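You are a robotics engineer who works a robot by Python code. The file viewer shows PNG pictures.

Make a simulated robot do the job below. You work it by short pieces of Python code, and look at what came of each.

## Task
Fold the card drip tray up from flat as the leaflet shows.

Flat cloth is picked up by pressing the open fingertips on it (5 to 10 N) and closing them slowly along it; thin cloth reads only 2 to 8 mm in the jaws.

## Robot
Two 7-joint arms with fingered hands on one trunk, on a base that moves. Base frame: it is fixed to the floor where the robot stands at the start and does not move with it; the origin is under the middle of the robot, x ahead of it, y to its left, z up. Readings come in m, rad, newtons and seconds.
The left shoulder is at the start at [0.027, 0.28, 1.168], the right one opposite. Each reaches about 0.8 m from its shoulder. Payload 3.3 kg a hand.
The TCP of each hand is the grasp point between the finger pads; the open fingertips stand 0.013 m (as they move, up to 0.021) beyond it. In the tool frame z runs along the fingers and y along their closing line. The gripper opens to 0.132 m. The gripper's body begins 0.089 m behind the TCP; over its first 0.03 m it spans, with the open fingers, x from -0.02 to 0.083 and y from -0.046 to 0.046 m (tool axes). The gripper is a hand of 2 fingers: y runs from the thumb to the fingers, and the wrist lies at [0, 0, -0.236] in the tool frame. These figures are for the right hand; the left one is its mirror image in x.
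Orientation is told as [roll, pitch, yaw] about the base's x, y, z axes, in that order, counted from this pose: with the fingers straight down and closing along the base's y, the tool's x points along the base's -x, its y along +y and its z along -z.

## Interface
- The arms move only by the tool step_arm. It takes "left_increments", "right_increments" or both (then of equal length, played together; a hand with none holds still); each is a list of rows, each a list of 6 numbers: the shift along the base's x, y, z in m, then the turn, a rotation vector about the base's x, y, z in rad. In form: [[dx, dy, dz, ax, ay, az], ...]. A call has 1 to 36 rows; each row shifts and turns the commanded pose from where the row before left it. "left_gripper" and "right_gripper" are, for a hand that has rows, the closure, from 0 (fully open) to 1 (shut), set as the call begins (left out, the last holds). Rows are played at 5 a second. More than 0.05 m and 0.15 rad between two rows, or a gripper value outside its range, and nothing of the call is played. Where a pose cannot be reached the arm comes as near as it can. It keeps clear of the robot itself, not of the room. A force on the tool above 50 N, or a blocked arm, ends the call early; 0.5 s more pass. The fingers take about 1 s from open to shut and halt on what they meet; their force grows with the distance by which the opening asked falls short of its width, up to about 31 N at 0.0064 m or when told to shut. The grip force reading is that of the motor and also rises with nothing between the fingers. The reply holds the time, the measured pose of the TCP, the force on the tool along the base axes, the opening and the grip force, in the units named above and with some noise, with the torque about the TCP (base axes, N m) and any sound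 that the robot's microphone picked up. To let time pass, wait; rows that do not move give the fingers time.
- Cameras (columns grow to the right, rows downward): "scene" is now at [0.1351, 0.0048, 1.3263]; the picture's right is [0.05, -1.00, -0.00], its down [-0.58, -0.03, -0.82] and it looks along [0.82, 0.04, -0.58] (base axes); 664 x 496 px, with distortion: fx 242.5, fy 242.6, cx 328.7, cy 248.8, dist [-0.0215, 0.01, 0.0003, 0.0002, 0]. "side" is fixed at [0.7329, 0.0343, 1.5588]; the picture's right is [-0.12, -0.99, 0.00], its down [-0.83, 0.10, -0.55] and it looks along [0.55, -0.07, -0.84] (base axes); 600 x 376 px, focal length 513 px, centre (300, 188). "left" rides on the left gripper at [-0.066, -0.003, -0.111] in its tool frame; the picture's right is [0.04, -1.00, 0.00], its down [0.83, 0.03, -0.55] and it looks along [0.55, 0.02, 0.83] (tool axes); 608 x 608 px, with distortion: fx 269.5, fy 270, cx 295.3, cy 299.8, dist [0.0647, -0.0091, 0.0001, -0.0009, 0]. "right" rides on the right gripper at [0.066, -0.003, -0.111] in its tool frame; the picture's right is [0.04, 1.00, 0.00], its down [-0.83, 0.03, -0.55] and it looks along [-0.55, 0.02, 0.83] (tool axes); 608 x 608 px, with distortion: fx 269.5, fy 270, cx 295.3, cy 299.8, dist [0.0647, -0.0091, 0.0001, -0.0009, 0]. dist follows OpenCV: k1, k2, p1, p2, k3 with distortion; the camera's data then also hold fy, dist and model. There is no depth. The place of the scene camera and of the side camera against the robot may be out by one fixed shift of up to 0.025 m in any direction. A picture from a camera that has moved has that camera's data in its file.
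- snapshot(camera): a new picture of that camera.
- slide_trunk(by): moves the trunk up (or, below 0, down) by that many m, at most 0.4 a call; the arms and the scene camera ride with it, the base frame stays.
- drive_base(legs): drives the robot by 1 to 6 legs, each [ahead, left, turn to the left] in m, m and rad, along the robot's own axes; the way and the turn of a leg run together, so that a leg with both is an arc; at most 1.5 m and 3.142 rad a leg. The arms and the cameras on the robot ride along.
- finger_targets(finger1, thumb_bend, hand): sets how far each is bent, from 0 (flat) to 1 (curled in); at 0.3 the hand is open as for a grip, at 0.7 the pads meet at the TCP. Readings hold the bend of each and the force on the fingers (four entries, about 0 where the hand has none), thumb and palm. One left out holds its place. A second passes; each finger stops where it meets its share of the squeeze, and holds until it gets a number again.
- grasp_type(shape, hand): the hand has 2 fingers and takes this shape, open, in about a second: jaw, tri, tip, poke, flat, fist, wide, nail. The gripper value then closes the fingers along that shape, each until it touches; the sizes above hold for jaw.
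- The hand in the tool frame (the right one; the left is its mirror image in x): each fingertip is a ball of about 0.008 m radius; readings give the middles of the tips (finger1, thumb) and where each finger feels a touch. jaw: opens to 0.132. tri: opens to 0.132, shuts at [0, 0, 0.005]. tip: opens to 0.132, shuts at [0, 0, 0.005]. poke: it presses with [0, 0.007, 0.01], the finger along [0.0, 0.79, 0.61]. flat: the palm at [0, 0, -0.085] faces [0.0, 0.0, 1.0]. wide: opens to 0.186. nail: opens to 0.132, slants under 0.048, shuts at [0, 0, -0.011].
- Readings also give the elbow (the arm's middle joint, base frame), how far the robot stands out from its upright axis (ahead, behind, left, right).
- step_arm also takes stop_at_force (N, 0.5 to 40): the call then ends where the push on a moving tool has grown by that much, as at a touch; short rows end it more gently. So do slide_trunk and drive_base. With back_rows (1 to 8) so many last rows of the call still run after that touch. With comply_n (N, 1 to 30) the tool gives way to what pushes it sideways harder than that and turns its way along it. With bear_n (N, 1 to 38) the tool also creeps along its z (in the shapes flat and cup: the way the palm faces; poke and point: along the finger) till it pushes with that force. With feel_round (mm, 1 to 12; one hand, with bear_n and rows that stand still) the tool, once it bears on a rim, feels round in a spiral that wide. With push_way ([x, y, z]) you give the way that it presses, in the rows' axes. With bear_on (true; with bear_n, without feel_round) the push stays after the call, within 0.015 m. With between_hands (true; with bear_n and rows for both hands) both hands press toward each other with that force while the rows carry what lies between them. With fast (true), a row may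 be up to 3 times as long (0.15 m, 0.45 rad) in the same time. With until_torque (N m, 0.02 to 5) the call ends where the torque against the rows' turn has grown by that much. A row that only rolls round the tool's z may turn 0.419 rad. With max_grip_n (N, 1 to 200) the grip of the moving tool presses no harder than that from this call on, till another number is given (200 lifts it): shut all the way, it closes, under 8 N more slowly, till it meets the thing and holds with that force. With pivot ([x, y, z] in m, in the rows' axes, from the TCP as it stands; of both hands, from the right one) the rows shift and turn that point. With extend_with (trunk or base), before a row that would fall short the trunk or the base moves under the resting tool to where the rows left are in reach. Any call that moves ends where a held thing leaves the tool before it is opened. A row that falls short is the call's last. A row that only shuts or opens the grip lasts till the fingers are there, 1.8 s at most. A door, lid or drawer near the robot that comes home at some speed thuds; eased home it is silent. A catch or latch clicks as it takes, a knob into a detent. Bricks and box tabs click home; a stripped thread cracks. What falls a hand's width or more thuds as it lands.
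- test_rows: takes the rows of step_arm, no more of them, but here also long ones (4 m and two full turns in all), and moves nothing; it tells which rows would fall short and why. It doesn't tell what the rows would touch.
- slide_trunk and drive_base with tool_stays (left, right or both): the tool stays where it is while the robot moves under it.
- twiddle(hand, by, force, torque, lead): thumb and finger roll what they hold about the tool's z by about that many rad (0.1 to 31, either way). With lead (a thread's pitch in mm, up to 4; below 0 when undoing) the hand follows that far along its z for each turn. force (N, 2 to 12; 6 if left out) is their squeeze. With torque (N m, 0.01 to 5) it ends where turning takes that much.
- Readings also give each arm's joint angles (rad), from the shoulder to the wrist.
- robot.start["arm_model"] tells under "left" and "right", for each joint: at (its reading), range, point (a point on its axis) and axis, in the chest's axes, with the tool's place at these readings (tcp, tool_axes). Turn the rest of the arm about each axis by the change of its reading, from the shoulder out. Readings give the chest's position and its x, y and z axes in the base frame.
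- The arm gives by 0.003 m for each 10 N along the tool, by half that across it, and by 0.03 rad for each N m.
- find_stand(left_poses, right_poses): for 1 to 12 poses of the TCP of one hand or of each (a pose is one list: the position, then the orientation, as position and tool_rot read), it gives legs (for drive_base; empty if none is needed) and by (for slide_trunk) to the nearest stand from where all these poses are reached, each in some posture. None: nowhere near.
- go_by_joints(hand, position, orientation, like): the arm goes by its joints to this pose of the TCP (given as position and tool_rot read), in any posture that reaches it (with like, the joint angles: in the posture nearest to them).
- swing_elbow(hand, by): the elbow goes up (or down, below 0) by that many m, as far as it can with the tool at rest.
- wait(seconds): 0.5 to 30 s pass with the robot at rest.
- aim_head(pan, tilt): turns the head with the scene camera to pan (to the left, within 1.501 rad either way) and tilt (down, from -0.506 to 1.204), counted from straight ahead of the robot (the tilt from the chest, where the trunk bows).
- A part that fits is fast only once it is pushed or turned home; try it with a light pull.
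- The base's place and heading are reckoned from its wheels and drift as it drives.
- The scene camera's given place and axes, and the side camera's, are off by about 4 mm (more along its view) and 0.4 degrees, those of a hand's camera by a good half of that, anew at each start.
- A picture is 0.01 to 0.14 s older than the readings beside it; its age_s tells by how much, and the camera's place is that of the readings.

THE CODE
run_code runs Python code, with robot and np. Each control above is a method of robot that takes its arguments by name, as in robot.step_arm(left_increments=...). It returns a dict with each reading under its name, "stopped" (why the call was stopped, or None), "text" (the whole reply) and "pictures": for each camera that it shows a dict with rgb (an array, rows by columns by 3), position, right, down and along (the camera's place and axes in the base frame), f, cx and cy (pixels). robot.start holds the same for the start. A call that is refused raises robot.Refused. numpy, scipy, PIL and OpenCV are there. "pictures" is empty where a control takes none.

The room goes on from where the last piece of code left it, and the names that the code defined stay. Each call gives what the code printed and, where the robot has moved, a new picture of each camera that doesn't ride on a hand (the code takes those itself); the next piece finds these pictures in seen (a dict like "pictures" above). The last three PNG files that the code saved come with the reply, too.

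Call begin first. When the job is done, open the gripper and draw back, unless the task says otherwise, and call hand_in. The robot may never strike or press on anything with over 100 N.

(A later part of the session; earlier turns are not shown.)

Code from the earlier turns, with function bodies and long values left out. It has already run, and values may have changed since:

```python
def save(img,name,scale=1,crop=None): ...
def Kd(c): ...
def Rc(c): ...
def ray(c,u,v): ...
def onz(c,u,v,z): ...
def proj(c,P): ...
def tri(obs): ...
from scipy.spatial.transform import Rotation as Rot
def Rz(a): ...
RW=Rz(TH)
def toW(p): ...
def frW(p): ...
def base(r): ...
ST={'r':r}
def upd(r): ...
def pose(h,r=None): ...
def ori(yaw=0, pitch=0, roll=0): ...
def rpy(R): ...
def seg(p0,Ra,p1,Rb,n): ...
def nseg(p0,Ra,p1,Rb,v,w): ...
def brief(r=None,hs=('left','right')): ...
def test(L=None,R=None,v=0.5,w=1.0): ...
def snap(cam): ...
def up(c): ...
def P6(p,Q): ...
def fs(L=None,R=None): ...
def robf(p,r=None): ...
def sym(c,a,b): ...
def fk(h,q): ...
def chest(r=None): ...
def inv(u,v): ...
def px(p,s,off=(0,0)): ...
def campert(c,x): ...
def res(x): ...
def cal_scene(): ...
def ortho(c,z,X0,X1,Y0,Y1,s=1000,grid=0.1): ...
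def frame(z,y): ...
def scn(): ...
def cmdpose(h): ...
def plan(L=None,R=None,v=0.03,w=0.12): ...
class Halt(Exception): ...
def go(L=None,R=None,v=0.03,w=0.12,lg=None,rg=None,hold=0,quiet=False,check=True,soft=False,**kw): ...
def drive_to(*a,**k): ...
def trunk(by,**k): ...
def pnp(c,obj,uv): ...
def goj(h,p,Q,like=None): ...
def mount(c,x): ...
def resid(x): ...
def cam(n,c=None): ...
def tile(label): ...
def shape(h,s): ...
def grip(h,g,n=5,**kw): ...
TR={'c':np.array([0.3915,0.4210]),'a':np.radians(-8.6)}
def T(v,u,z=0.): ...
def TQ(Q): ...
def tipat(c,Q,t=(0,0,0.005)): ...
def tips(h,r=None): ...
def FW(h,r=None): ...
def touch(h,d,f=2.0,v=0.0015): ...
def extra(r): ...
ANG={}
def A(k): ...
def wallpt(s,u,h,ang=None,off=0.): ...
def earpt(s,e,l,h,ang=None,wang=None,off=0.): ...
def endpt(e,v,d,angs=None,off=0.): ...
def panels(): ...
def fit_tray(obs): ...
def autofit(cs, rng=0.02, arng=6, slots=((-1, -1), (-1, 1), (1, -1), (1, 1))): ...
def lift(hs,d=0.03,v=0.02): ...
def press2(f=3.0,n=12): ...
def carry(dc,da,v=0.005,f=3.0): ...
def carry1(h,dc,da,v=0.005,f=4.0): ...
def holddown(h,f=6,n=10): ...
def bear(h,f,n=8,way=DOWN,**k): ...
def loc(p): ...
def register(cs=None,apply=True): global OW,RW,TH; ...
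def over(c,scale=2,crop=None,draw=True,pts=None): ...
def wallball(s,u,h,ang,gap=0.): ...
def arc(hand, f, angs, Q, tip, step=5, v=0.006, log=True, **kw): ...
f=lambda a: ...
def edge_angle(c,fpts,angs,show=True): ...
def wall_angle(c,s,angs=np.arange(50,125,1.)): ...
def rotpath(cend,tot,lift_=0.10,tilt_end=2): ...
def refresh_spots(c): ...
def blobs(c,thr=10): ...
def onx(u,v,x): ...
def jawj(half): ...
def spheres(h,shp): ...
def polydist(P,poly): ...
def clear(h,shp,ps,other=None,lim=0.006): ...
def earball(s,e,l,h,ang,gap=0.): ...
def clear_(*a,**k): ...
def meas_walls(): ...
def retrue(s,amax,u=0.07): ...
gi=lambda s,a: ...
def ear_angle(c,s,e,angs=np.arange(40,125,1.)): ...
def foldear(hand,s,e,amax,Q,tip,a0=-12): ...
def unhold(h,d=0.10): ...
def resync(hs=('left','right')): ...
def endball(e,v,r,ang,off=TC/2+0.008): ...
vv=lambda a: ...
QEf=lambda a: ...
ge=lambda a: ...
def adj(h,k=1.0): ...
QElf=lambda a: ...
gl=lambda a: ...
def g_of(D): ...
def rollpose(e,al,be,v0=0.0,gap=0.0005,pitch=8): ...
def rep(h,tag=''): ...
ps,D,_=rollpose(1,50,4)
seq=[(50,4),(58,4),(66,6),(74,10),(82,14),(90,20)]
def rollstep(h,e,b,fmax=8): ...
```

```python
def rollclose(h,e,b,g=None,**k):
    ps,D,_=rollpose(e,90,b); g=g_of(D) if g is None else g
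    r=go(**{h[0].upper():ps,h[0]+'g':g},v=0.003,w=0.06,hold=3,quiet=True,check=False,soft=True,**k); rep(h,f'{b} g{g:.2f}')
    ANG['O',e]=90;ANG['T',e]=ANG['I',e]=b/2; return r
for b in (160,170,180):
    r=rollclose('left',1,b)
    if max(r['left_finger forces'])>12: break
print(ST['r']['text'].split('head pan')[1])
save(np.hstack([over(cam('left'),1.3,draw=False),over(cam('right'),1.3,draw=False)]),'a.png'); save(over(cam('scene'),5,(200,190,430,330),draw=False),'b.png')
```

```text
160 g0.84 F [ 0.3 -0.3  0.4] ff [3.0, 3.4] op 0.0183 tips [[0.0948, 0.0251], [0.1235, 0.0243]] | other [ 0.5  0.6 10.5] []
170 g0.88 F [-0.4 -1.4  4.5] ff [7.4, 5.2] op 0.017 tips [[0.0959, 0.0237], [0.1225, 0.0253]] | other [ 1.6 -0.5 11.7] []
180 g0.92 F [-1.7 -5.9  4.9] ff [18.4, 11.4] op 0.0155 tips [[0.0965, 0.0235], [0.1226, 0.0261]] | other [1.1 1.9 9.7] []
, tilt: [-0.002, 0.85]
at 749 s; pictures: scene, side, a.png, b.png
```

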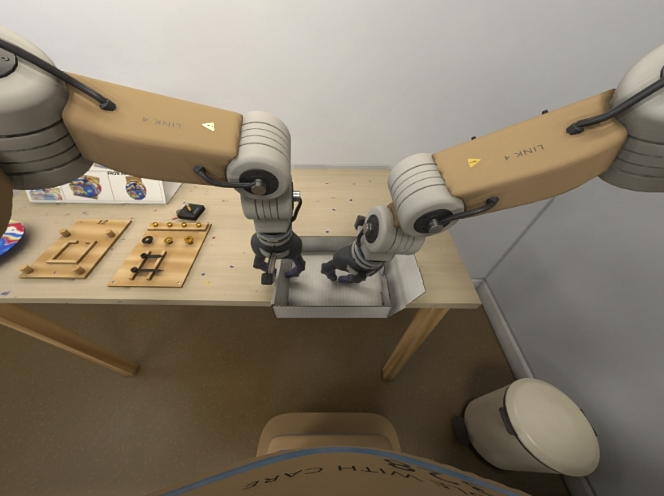

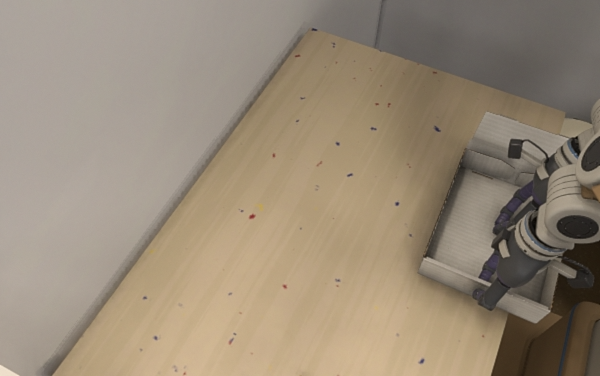

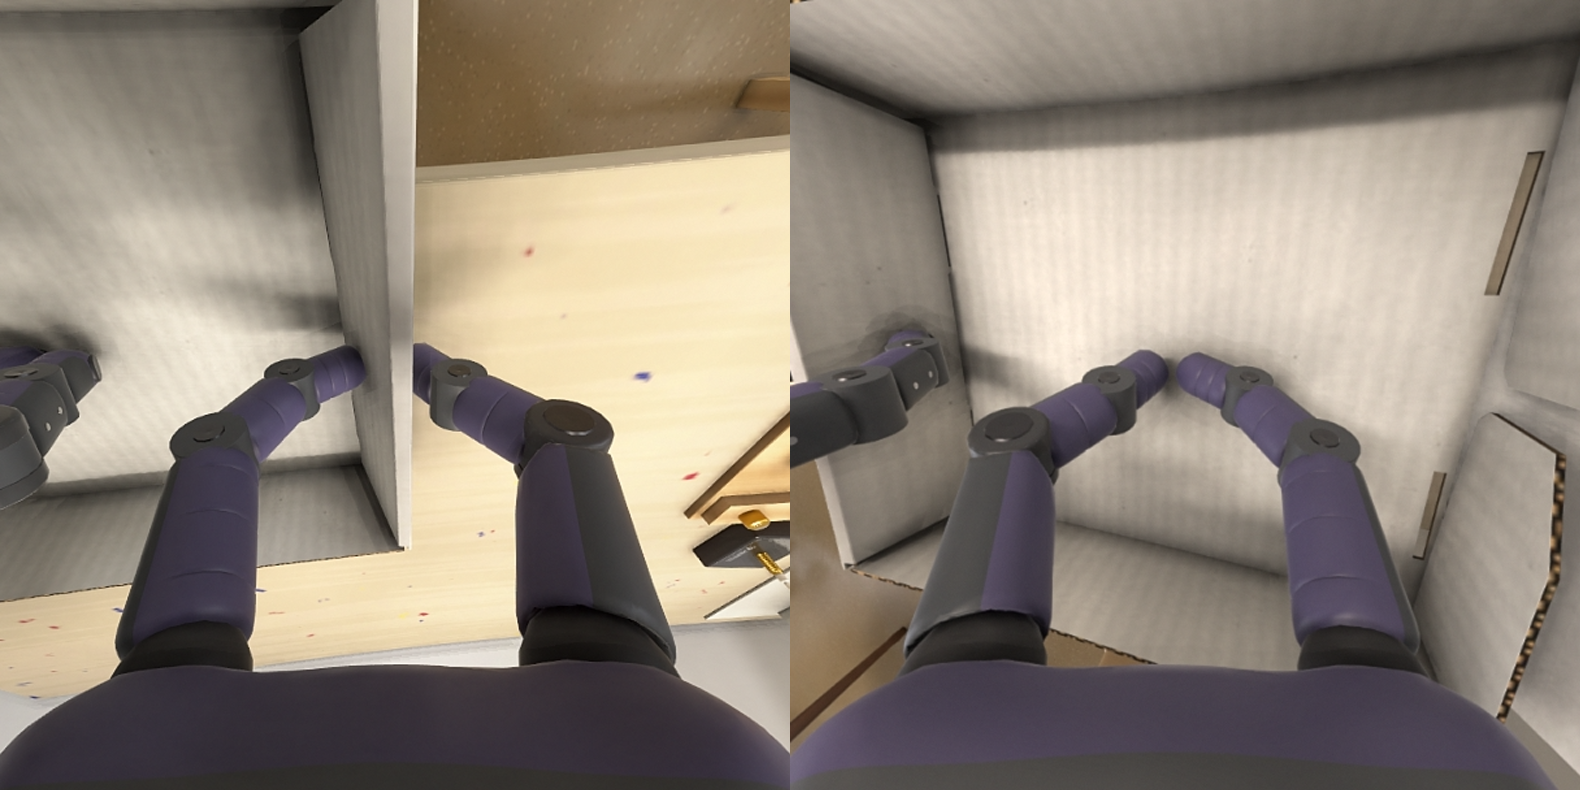

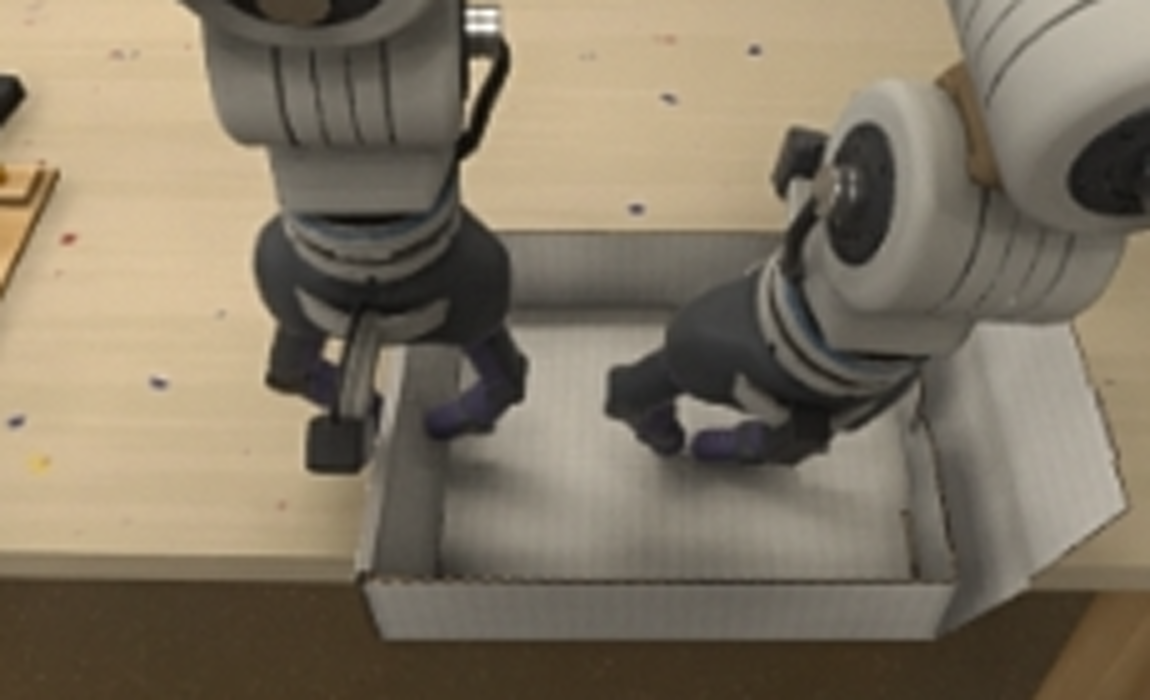

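```python
p,Q=cmdpose('left')
r=go(L=(p+[0,0,0.002],Q),v=0.001,hold=3,quiet=True,check=False,soft=True); rep('left','up2')
p,Q=cmdpose('left')
r=go(L=(p+[0,0,0.001],Q),v=0.001,hold=3,quiet=True,check=False,soft=True); rep('left','up3')
r=go(L=(None,None),lg=1.0,max_grip_n=21,hold=6,quiet=True,check=False,soft=True); rep('left','grip21'); print(r['left_finger_force'])
print(ST['r']['text'].split('head pan')[1])
save(np.hstack([over(cam('left'),1.3,draw=False),over(cam('right'),1.3,draw=False)]),'a.png')
```

```text
!! off left [ 0.0016 -0.0043  0.0002] 0.01
up2 F [-0.8 -3.9  0.8] ff [14.8, 10.8] op 0.0154 tips [[0.0955, 0.0248], [0.1215, 0.0274]] | other [1.  1.  9.1] []
  !! off left [ 0.0012 -0.0041 -0.0006] 0.01
up3 F [ 1.2 -3.8  0.4] ff [14.6, 10.4] op 0.0154 tips [[0.0956, 0.025], [0.1217, 0.0276]] | other [-0.3  1.6 10.4] []
grip21 F [ 0.9 -2.8 -0.1] ff [18.1, 14.7] op 0.0148 tips [[0.0972, 0.0255], [0.1223, 0.0275]] | other [-1.1  1.6 10. ] []
20.7
, tilt: [-0.002, 0.85]
at 754 s; pictures: scene, side, a.png
```

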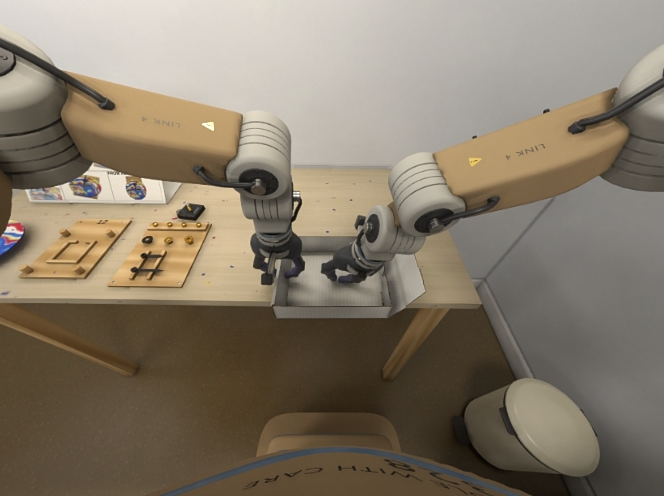

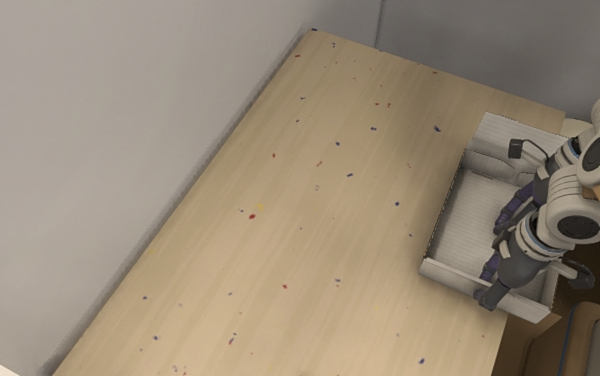

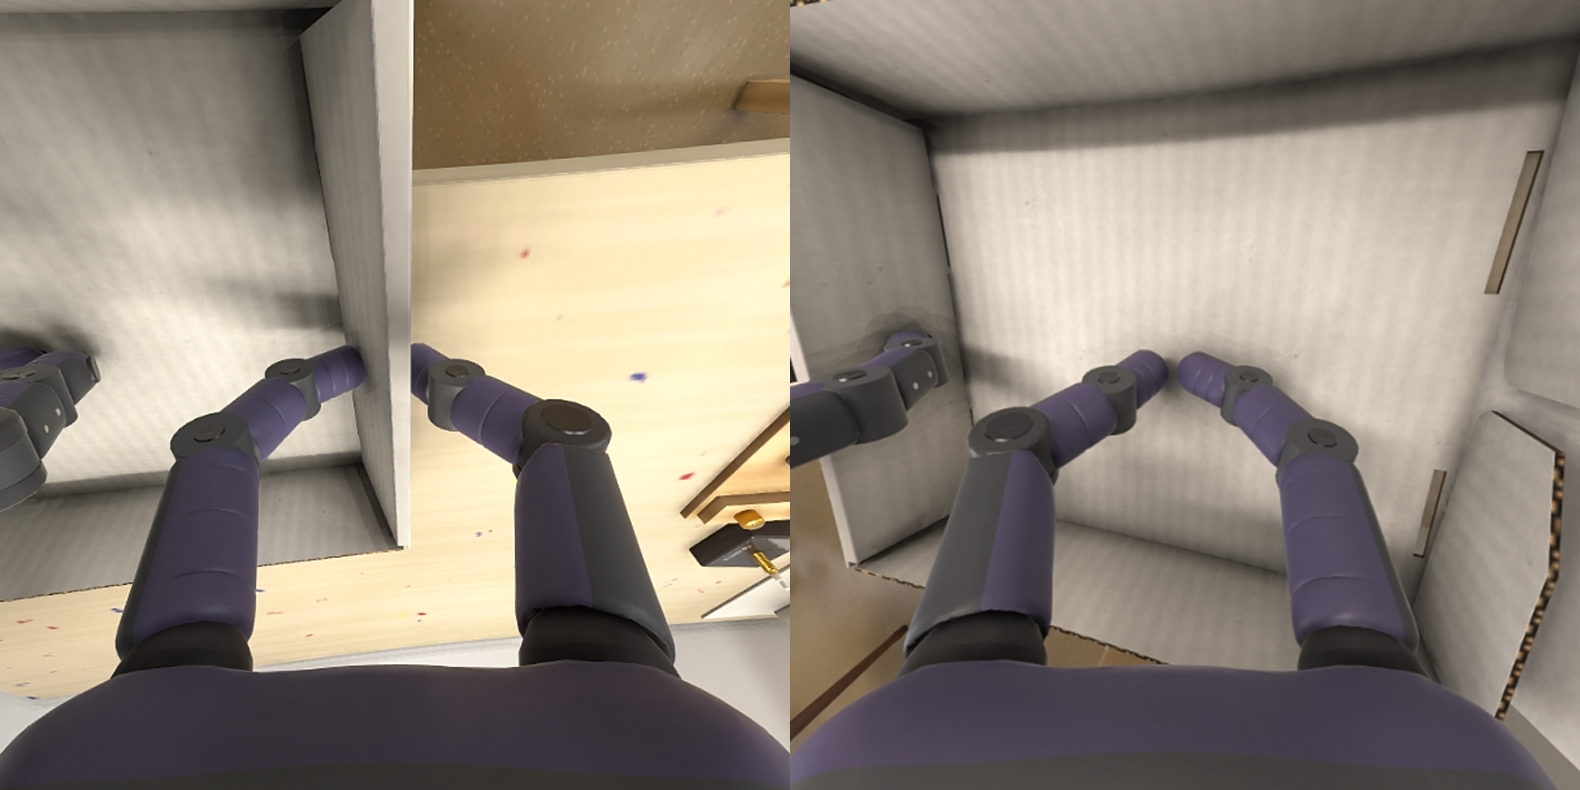

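```python
cl=cam('left');cr=cam('right');cs=cam('scene');cd=cam('side')
ANG['O',1]=90;ANG['T',1]=90;ANG['I',1]=72
def gam(im,g=1.0): 
    a=im.astype('f'); lo,hi=np.percentile(a,1),np.percentile(a,99.5); return (np.clip((a-lo)/(hi-lo),0,1)**g*255).astype(np.uint8)
save(np.hstack([gam(over(cr,3,(0,30,200,480),draw=False)),over(cr,3,(0,30,200,480))]),'a.png')
save(np.hstack([gam(over(cl,3,(200,0,360,450),draw=False)),over(cl,3,(200,0,360,450))]),'b.png')
```

```text
at 754 s; pictures: a.png, b.png
```

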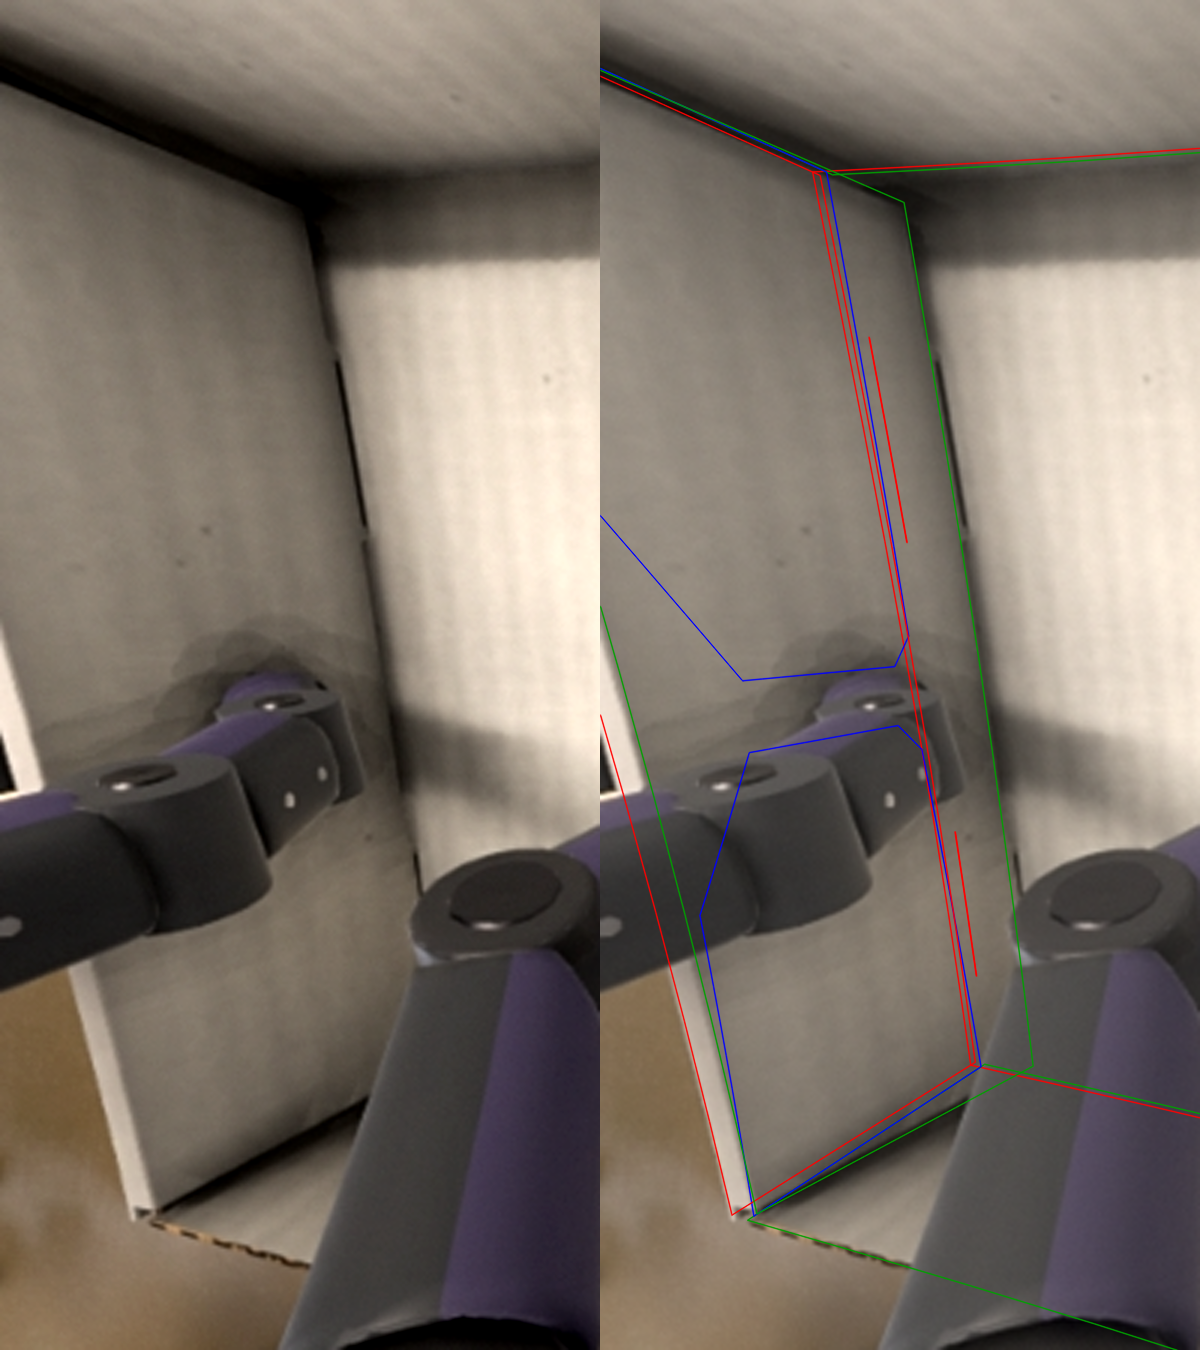

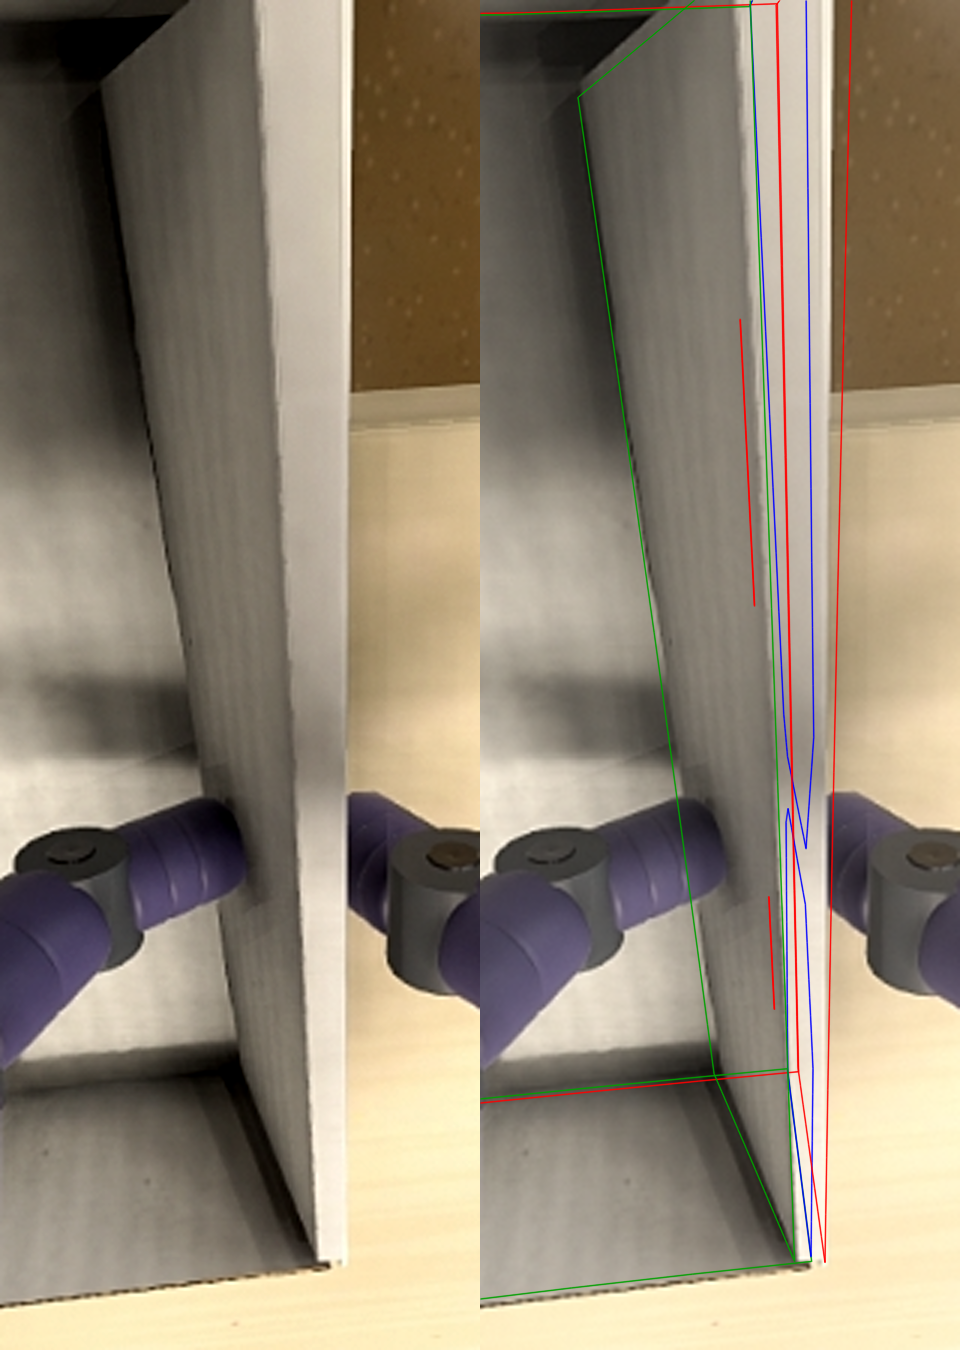

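```python
def planeof(c,a,b):
    o,r1=ray(c,*a);_,r2=ray(c,*b); n=np.cross(r1,r2); return o,n/np.linalg.norm(n)
def line2(c1,a1,b1,c2,a2,b2,vs=(-0.06,0.06)):
    o1,n1=planeof(c1,a1,b1);o2,n2=planeof(c2,a2,b2); out=[]
    ev=RW@Rz(TR['a'])@[1,0,0]; c0=frW(T(0,0,0))
    for v in vs:
        P=np.linalg.solve(np.array([n1,n2,ev]),[n1@o1,n2@o2,ev@c0+v]); out.append(loc(toW(P)).round(4))
    return out
R_=lambda p:px(p,3,(0,30)); L_=lambda p:px(p,3,(200,0))
print('bottom edge',line2(cr,R_((303,207)),R_((403,800)),cl,L_((103,85)),L_((240,1058))))
print('strip inner',line2(cr,R_((3,620)),R_((157,1208)),cl,L_((258,20)),L_((318,1258))))
print('strip outer',line2(cr,R_((0,730)),R_((133,1215)),cl,L_((352,20)),L_((348,1258))))
print('corner',loc(toW(tri([(cr,*R_((303,207))),(cl,*L_((240,1058)))])[0])))
```

```text
bottom edge [array([-0.06  ,  0.0962,  0.0029]), array([0.06  , 0.0972, 0.0035])]
strip inner [array([-0.06  ,  0.1099,  0.0519]), array([0.06  , 0.1111, 0.0517])]
strip outer [array([-0.06  ,  0.116 ,  0.0523]), array([0.06  , 0.1173, 0.0526])]
corner [0.0856 0.0977 0.0021]
at 754 s; pictures: none, as the robot has not moved
```

```python
def pinchpose(e,uc,zc,psi,v0=0.0,pitch=8):
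    y=np.array([0,-e*np.cos(np.radians(psi)),np.sin(np.radians(psi))])
    Q=frame(np.array([0,0,-1.])-y*(-y[2]),y); Q=Rot.from_rotvec(y*np.radians(pitch)*e).as_matrix()@Q
    return (T(v0,e*uc,zc)-TQ(Q)@[0,0,0.005],TQ(Q))
p,Q=cmdpose('left')
r=go(L=(p+[0,-0.004,0],Q),lg=0.85,v=0.002,hold=3,quiet=True,check=False,soft=True); rep('left','loose')
r=go(L=pinchpose(1,0.1085,0.0155,-9),v=0.003,hold=3,quiet=True,soft=True,stop_at_force=6); rep('left','low')
save(np.hstack([over(cam('left'),1.3,draw=False),over(cam('right'),1.3,draw=False)]),'a.png')
```

```text
loose F [-0.6 -0.3  0.5] ff [0.9, 0.9] op 0.0203 tips [[0.0945, 0.0246], [0.1257, 0.0278]] | other [-0.9  1.2 10.1] []
low F [-0.8  1.5  2.7] ff [2.7, 4.4] op 0.0213 tips [[0.0921, 0.0142], [0.1239, 0.0204]] | other [-1.4  0.4 11.2] []
at 757 s; pictures: scene, side, a.png
```

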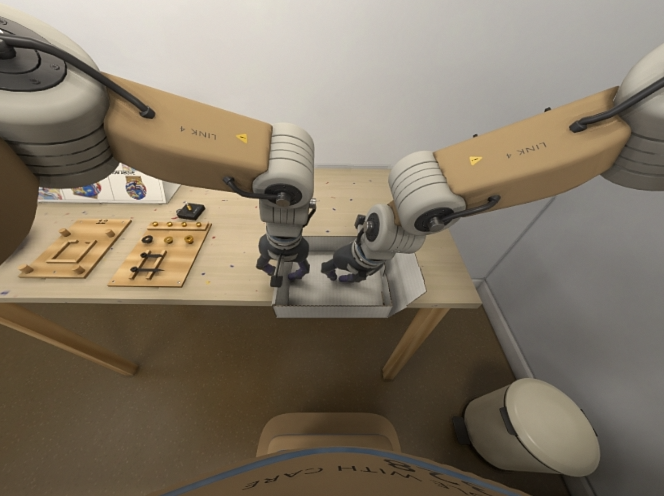

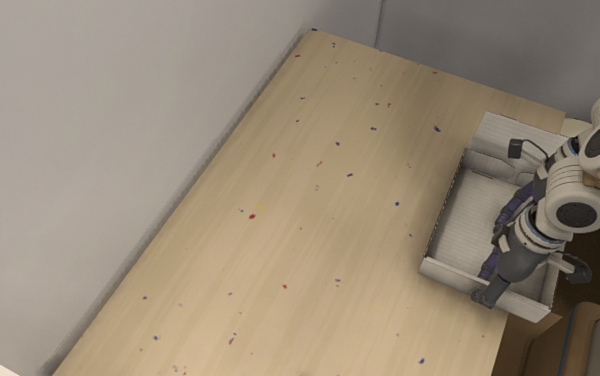

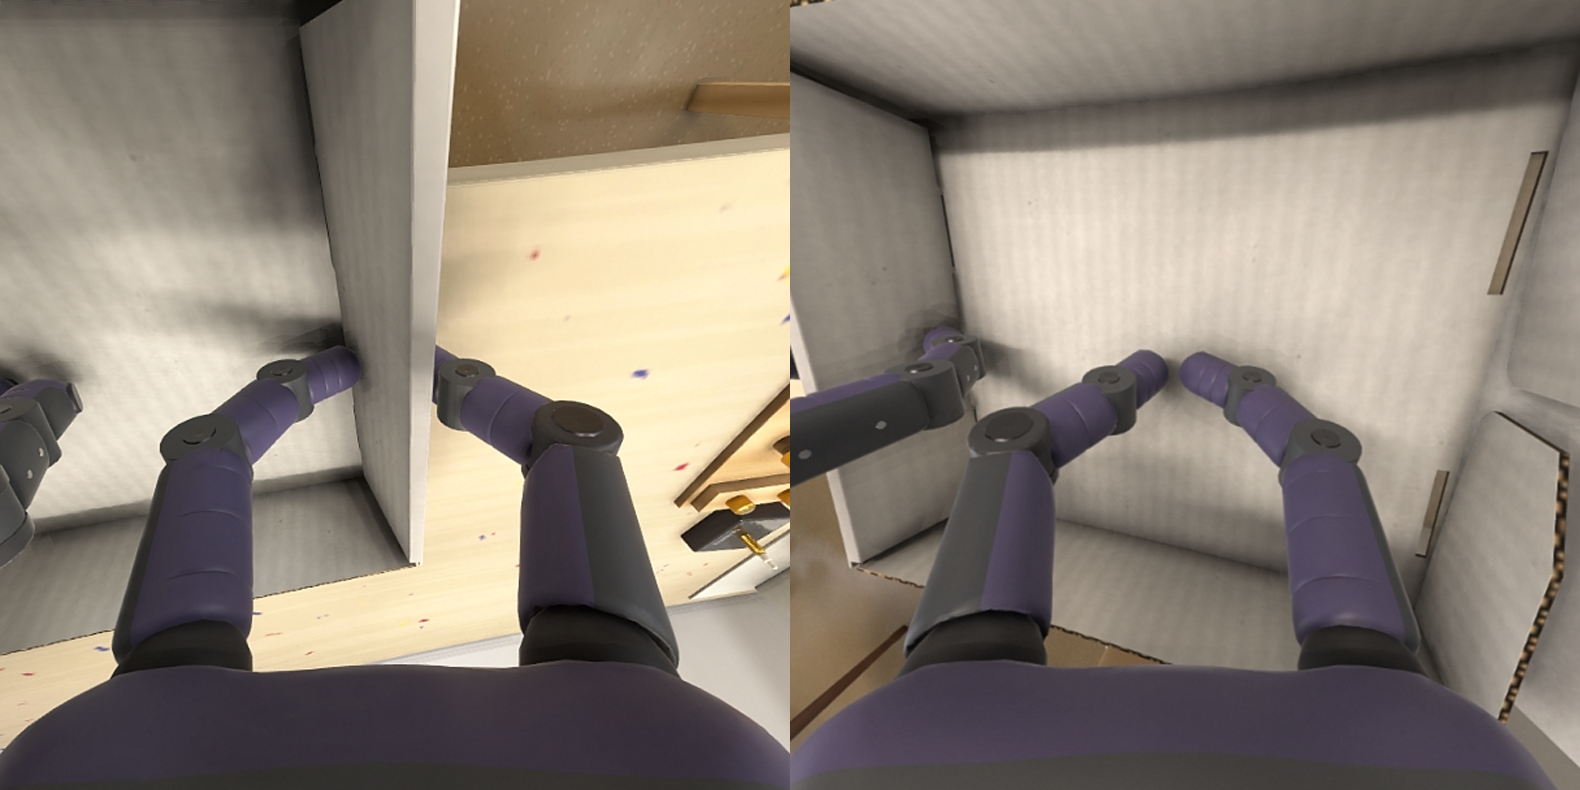

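```python
r=go(L=pinchpose(1,0.109,0.014,-9),v=0.002,hold=2,quiet=True,soft=True,stop_at_force=6); rep('left','low')
for g,uc,zc in ((0.89,0.111,0.015),(0.93,0.1125,0.016),(1.0,0.1135,0.0165)):
    r=go(L=pinchpose(1,uc,zc,-9),lg=g,v=0.001,hold=5,quiet=True,soft=True,check=False); rep('left',g); print(r['text'].split('head pan')[1].split('\n')[1:])
save(np.hstack([over(cam('left'),1.3,draw=False),over(cam('right'),1.3,draw=False)]),'a.png')
```

```text
low F [-1.3  2.   7.6] ff [4.8, 6.5] op 0.0185 tips [[0.0928, 0.0136], [0.1236, 0.0203]] | other [-0.3  0.9 10.5] []
0.89 F [0.5 0.9 1.9] ff [5.3, 5.9] op 0.016 tips [[0.0964, 0.015], [0.1215, 0.0199]] | other [ 1.1 -0.8  9.4] []
[]
  >> heard: click, click
0.93 F [-0.3  2.1 -0.3] ff [0.8, 3.1] op 0.0095 tips [[0.1008, 0.0149], [0.1224, 0.018]] | other [-1.  -1.6 11.3] ['heard: click, click']
['heard: click, click']
1.0 F [-0.5  2.8 -2.3] ff [16.1, 17.5] op 0.0081 tips [[0.1043, 0.016], [0.1206, 0.0189]] | other [-1.1 -1.4 11.3] []
[]
at 764 s; pictures: scene, side, a.png
```

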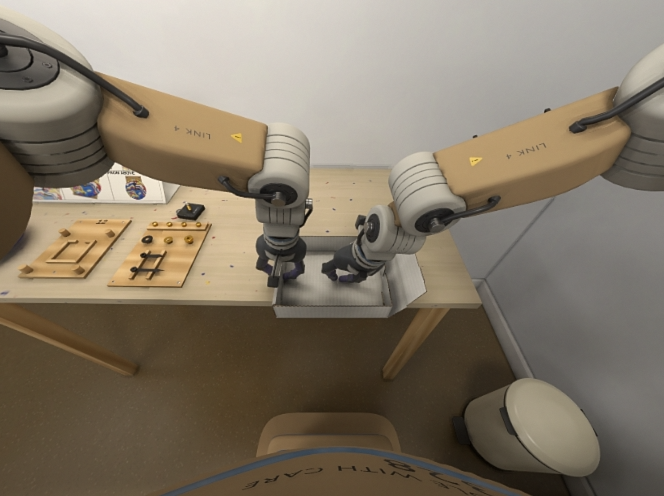

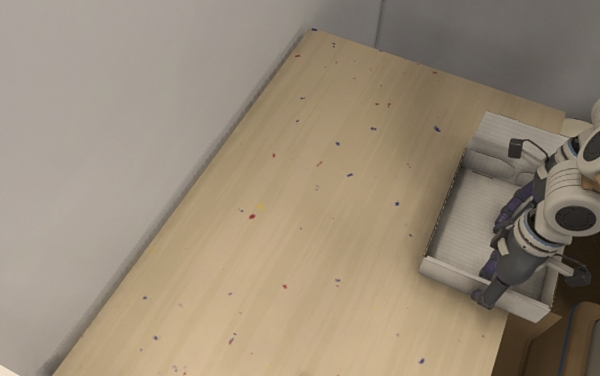

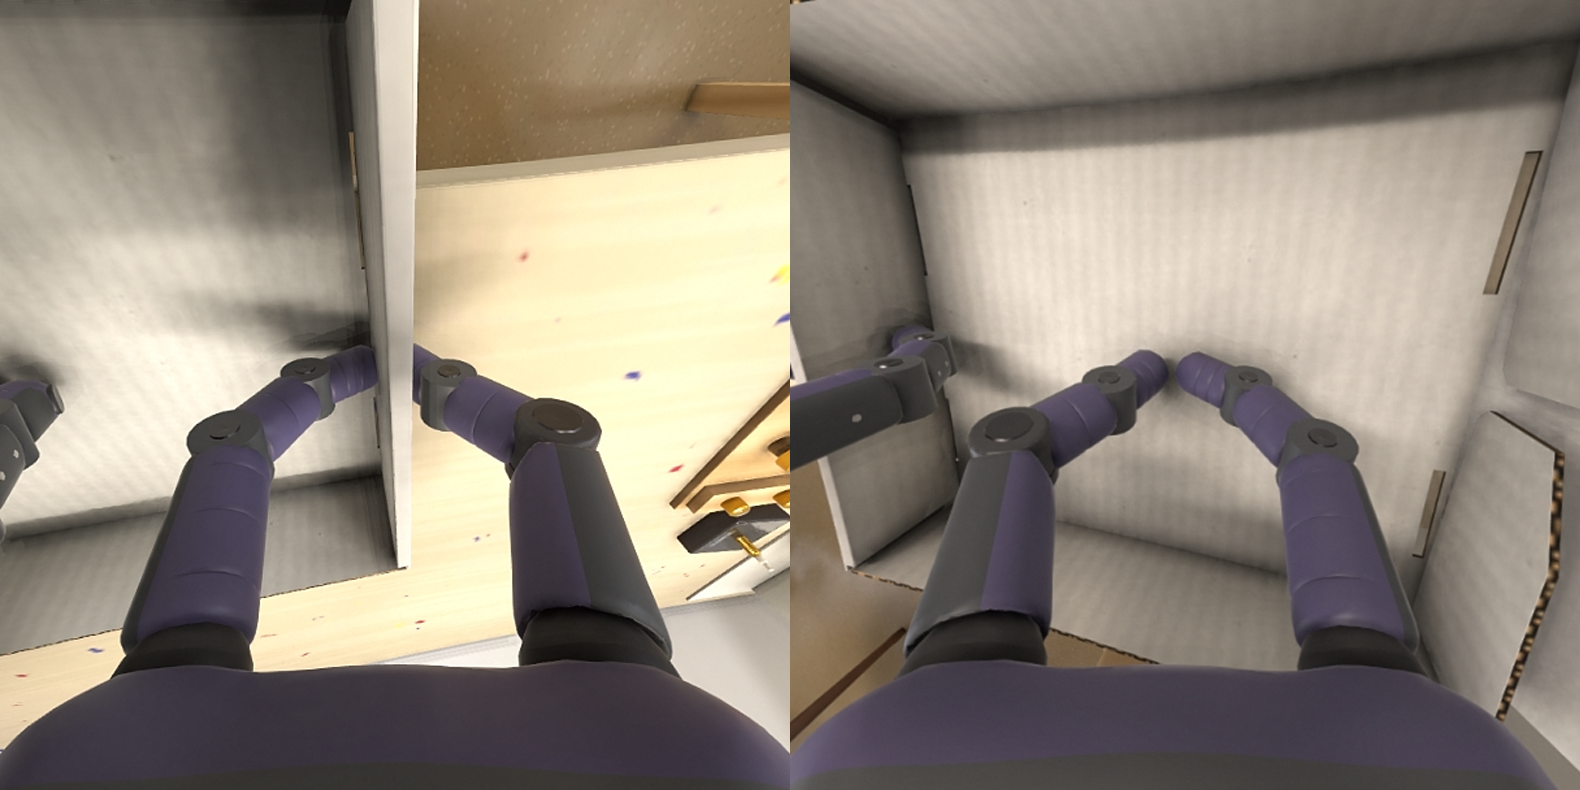

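```python
r=go(L=pinchpose(1,0.113,0.0165,-9),lg=0.86,hold=4,quiet=True,soft=True,check=False); rep('left','open')
r=go(L=pinchpose(1,0.114,0.02,0),lg=0.7,hold=3,quiet=True,soft=True,check=False); rep('left','open')
go(L=[pinchpose(1,0.114,0.09,0),pinchpose(1,0.17,0.13,12)],v=0.015,hold=2,quiet=True); rep('left','away')
ANG['O',1]=90;ANG['T',1]=90;ANG['I',1]=90
save(np.hstack([over(cam('left'),1.3,draw=False),over(cam('right'),1.3,draw=False)]),'a.png'); save(over(cam('scene'),5,(220,200,450,330)),'b.png')
```

```text
>> heard: click, click, click, click, click, click
open F [-0.6 -0.3  0. ] ff [0.0, 0.0] op 0.0181 tips [[0.0964, 0.014], [0.1303, 0.0181]] | other [-0.1 -0.2 10.8] ['heard: click, click, click, click, click, click']
open F [ 0.4 -0.1 -1. ] ff [0.1, 0.0] op 0.0395 tips [[0.0872, 0.0189], [0.1428, 0.0199]] | other [-0.9 -0.3 10.7] []
away F [ 0.5 -0.2 -0.1] ff [0.1, 0.0] op 0.0395 tips [[0.1424, 0.1346], [0.1971, 0.1241]] | other [ 0.8 -0.1  9.9] []
at 770 s; pictures: scene, side, a.png, b.png
```

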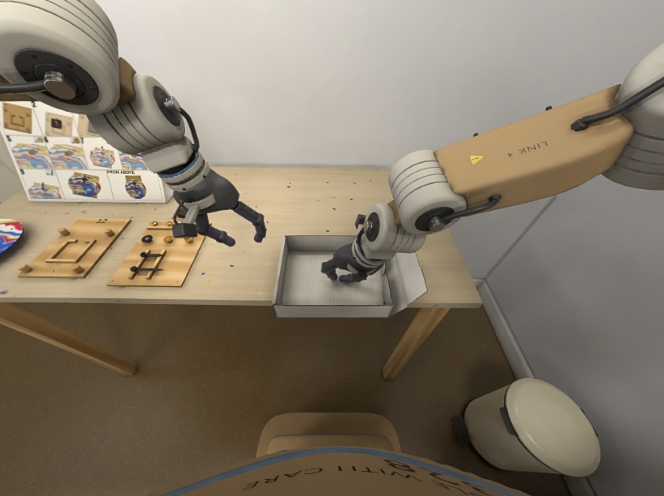

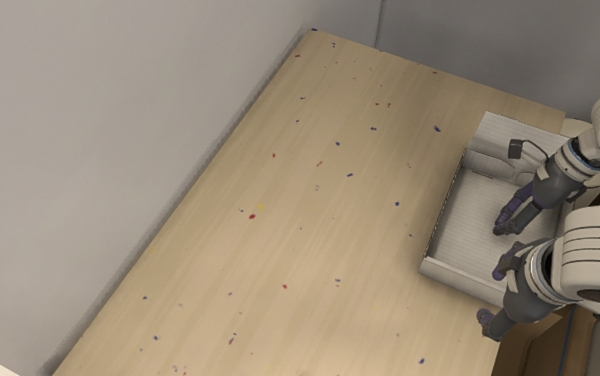

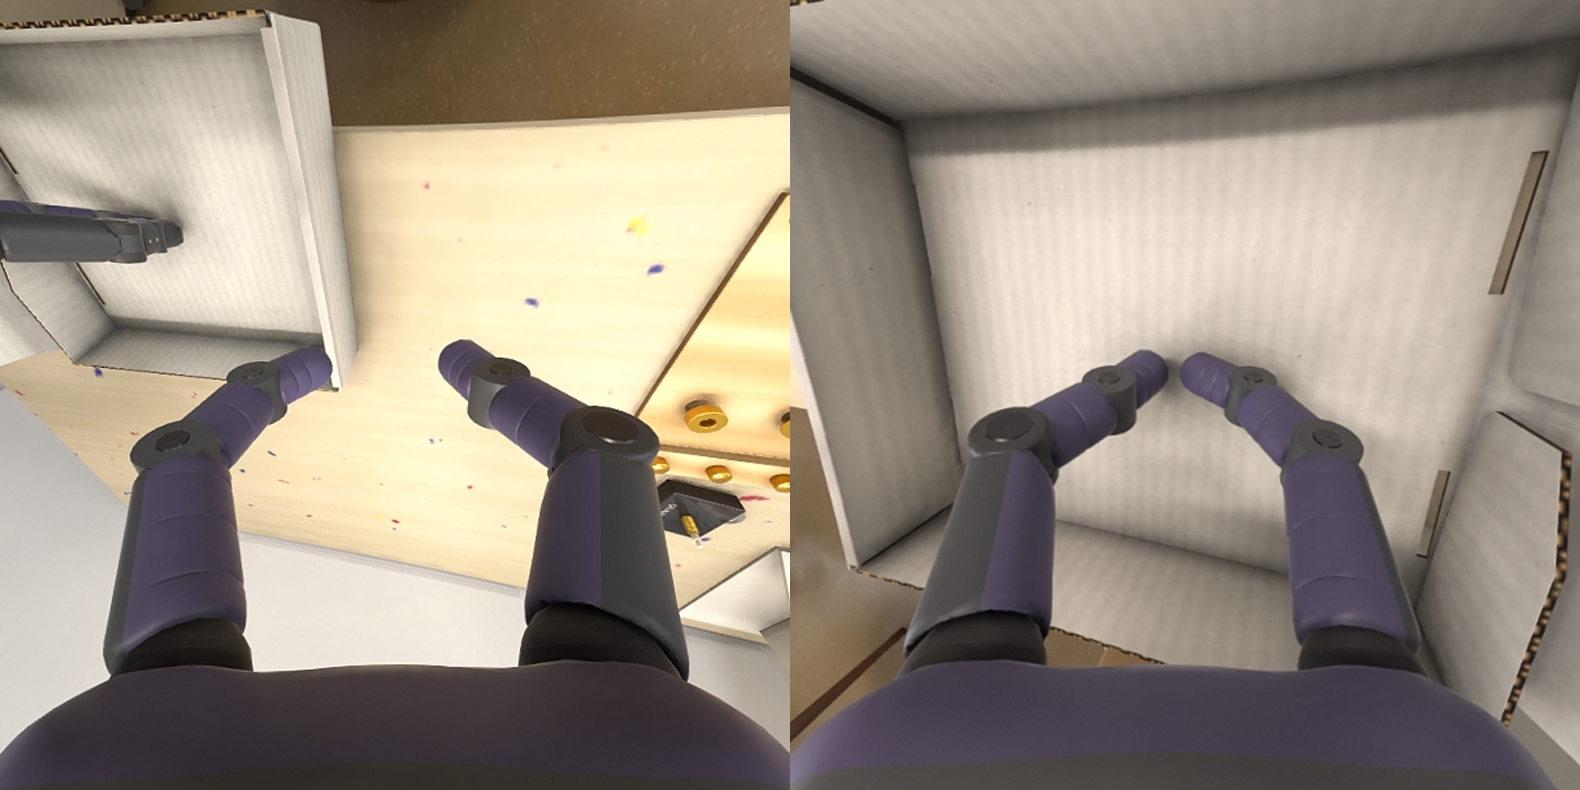

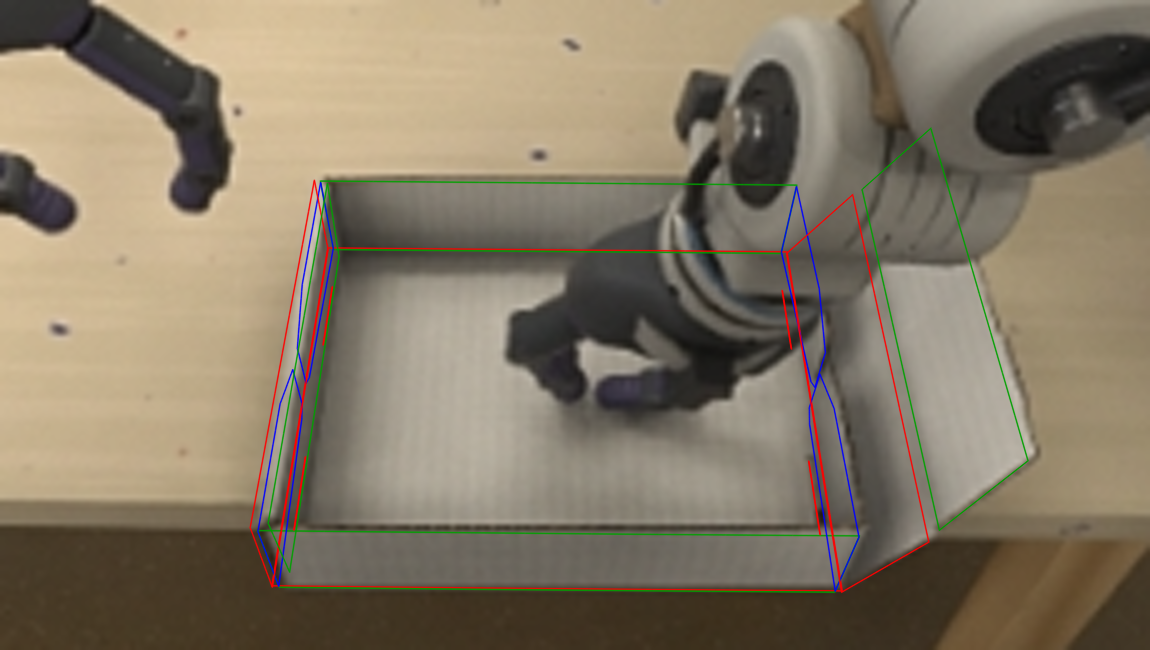

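```python
unhold('right',0.13)
go(R=[(T(0,-0.2,0.17),ori(90,10,15)),(T(0,-0.26,0.15),ori(0,8,30))],L=[(T(0,0.17,0.16),ori(90,10,-15)),(T(0,0.10,0.15),ori(0,17,-17))],w=0.14,quiet=True,lg=0.98,rg=0.62,hold=4)
grip('left',0.98,6); resync()
S=cam('scene'); autofit([S,cam('side'),cam('left')],0.004,1.5,slots=((-1,-1),(1,-1)))
QHl=ori(0,17,-17); print(clear_('left','shut',tipat(T(0,0.016,0.011),QHl),lim=0.03))
go(L=[tipat(T(0,0.03,0.13),QHl),tipat(T(0,0.016,0.018),QHl)],v=0.02,quiet=True)
holddown('left',10,10)
ANG['O',-1]=60;ANG['T',-1]=ANG['I',-1]=2
ps,D,_=rollpose(-1,50,4)
go(R=[(ps[0]+[0,-0.02,0.03],ps[1]),(ps[0]+[0,-0.006,0],ps[1])],rg=g_of(D),v=0.015,hold=3,quiet=True); adj('right',0.7)
cl=cam('left');cr=cam('right'); autofit([cl],0.003,1.5,slots=((-1,-1),(1,-1)))
save(np.hstack([over(cl,1.3),over(cr,1.3)]),'a.png')
```

```text
tray [0.0458 0.345 ] 0.4 score 1441
{'f1-base': 8.3, 'f2-base': 4.5, 'ftip-base': -2.1, 't1-base': 21.5, 't2-base': 14.5, 'ttip-base': 3.1, 'ftip-table': 0.4}
 l p[0.0437 0.3592 0.8359] z[ 0.3  -0.29 -0.91] y[ 0.    0.95 -0.3 ] F[ 0.5  0.3 10.4] op0.0029 gf0.0 ff[11.4, 0.0, 0.0, 0.1] el[-0.08  0.61  1.24]
 t 787.9 stopped None {'left_touch': [[0.0048, 0.0033, 0.0118], None]}
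tray [0.0472 0.3484] 0.35 score 794
at 791 s; pictures: scene, side, a.png
```

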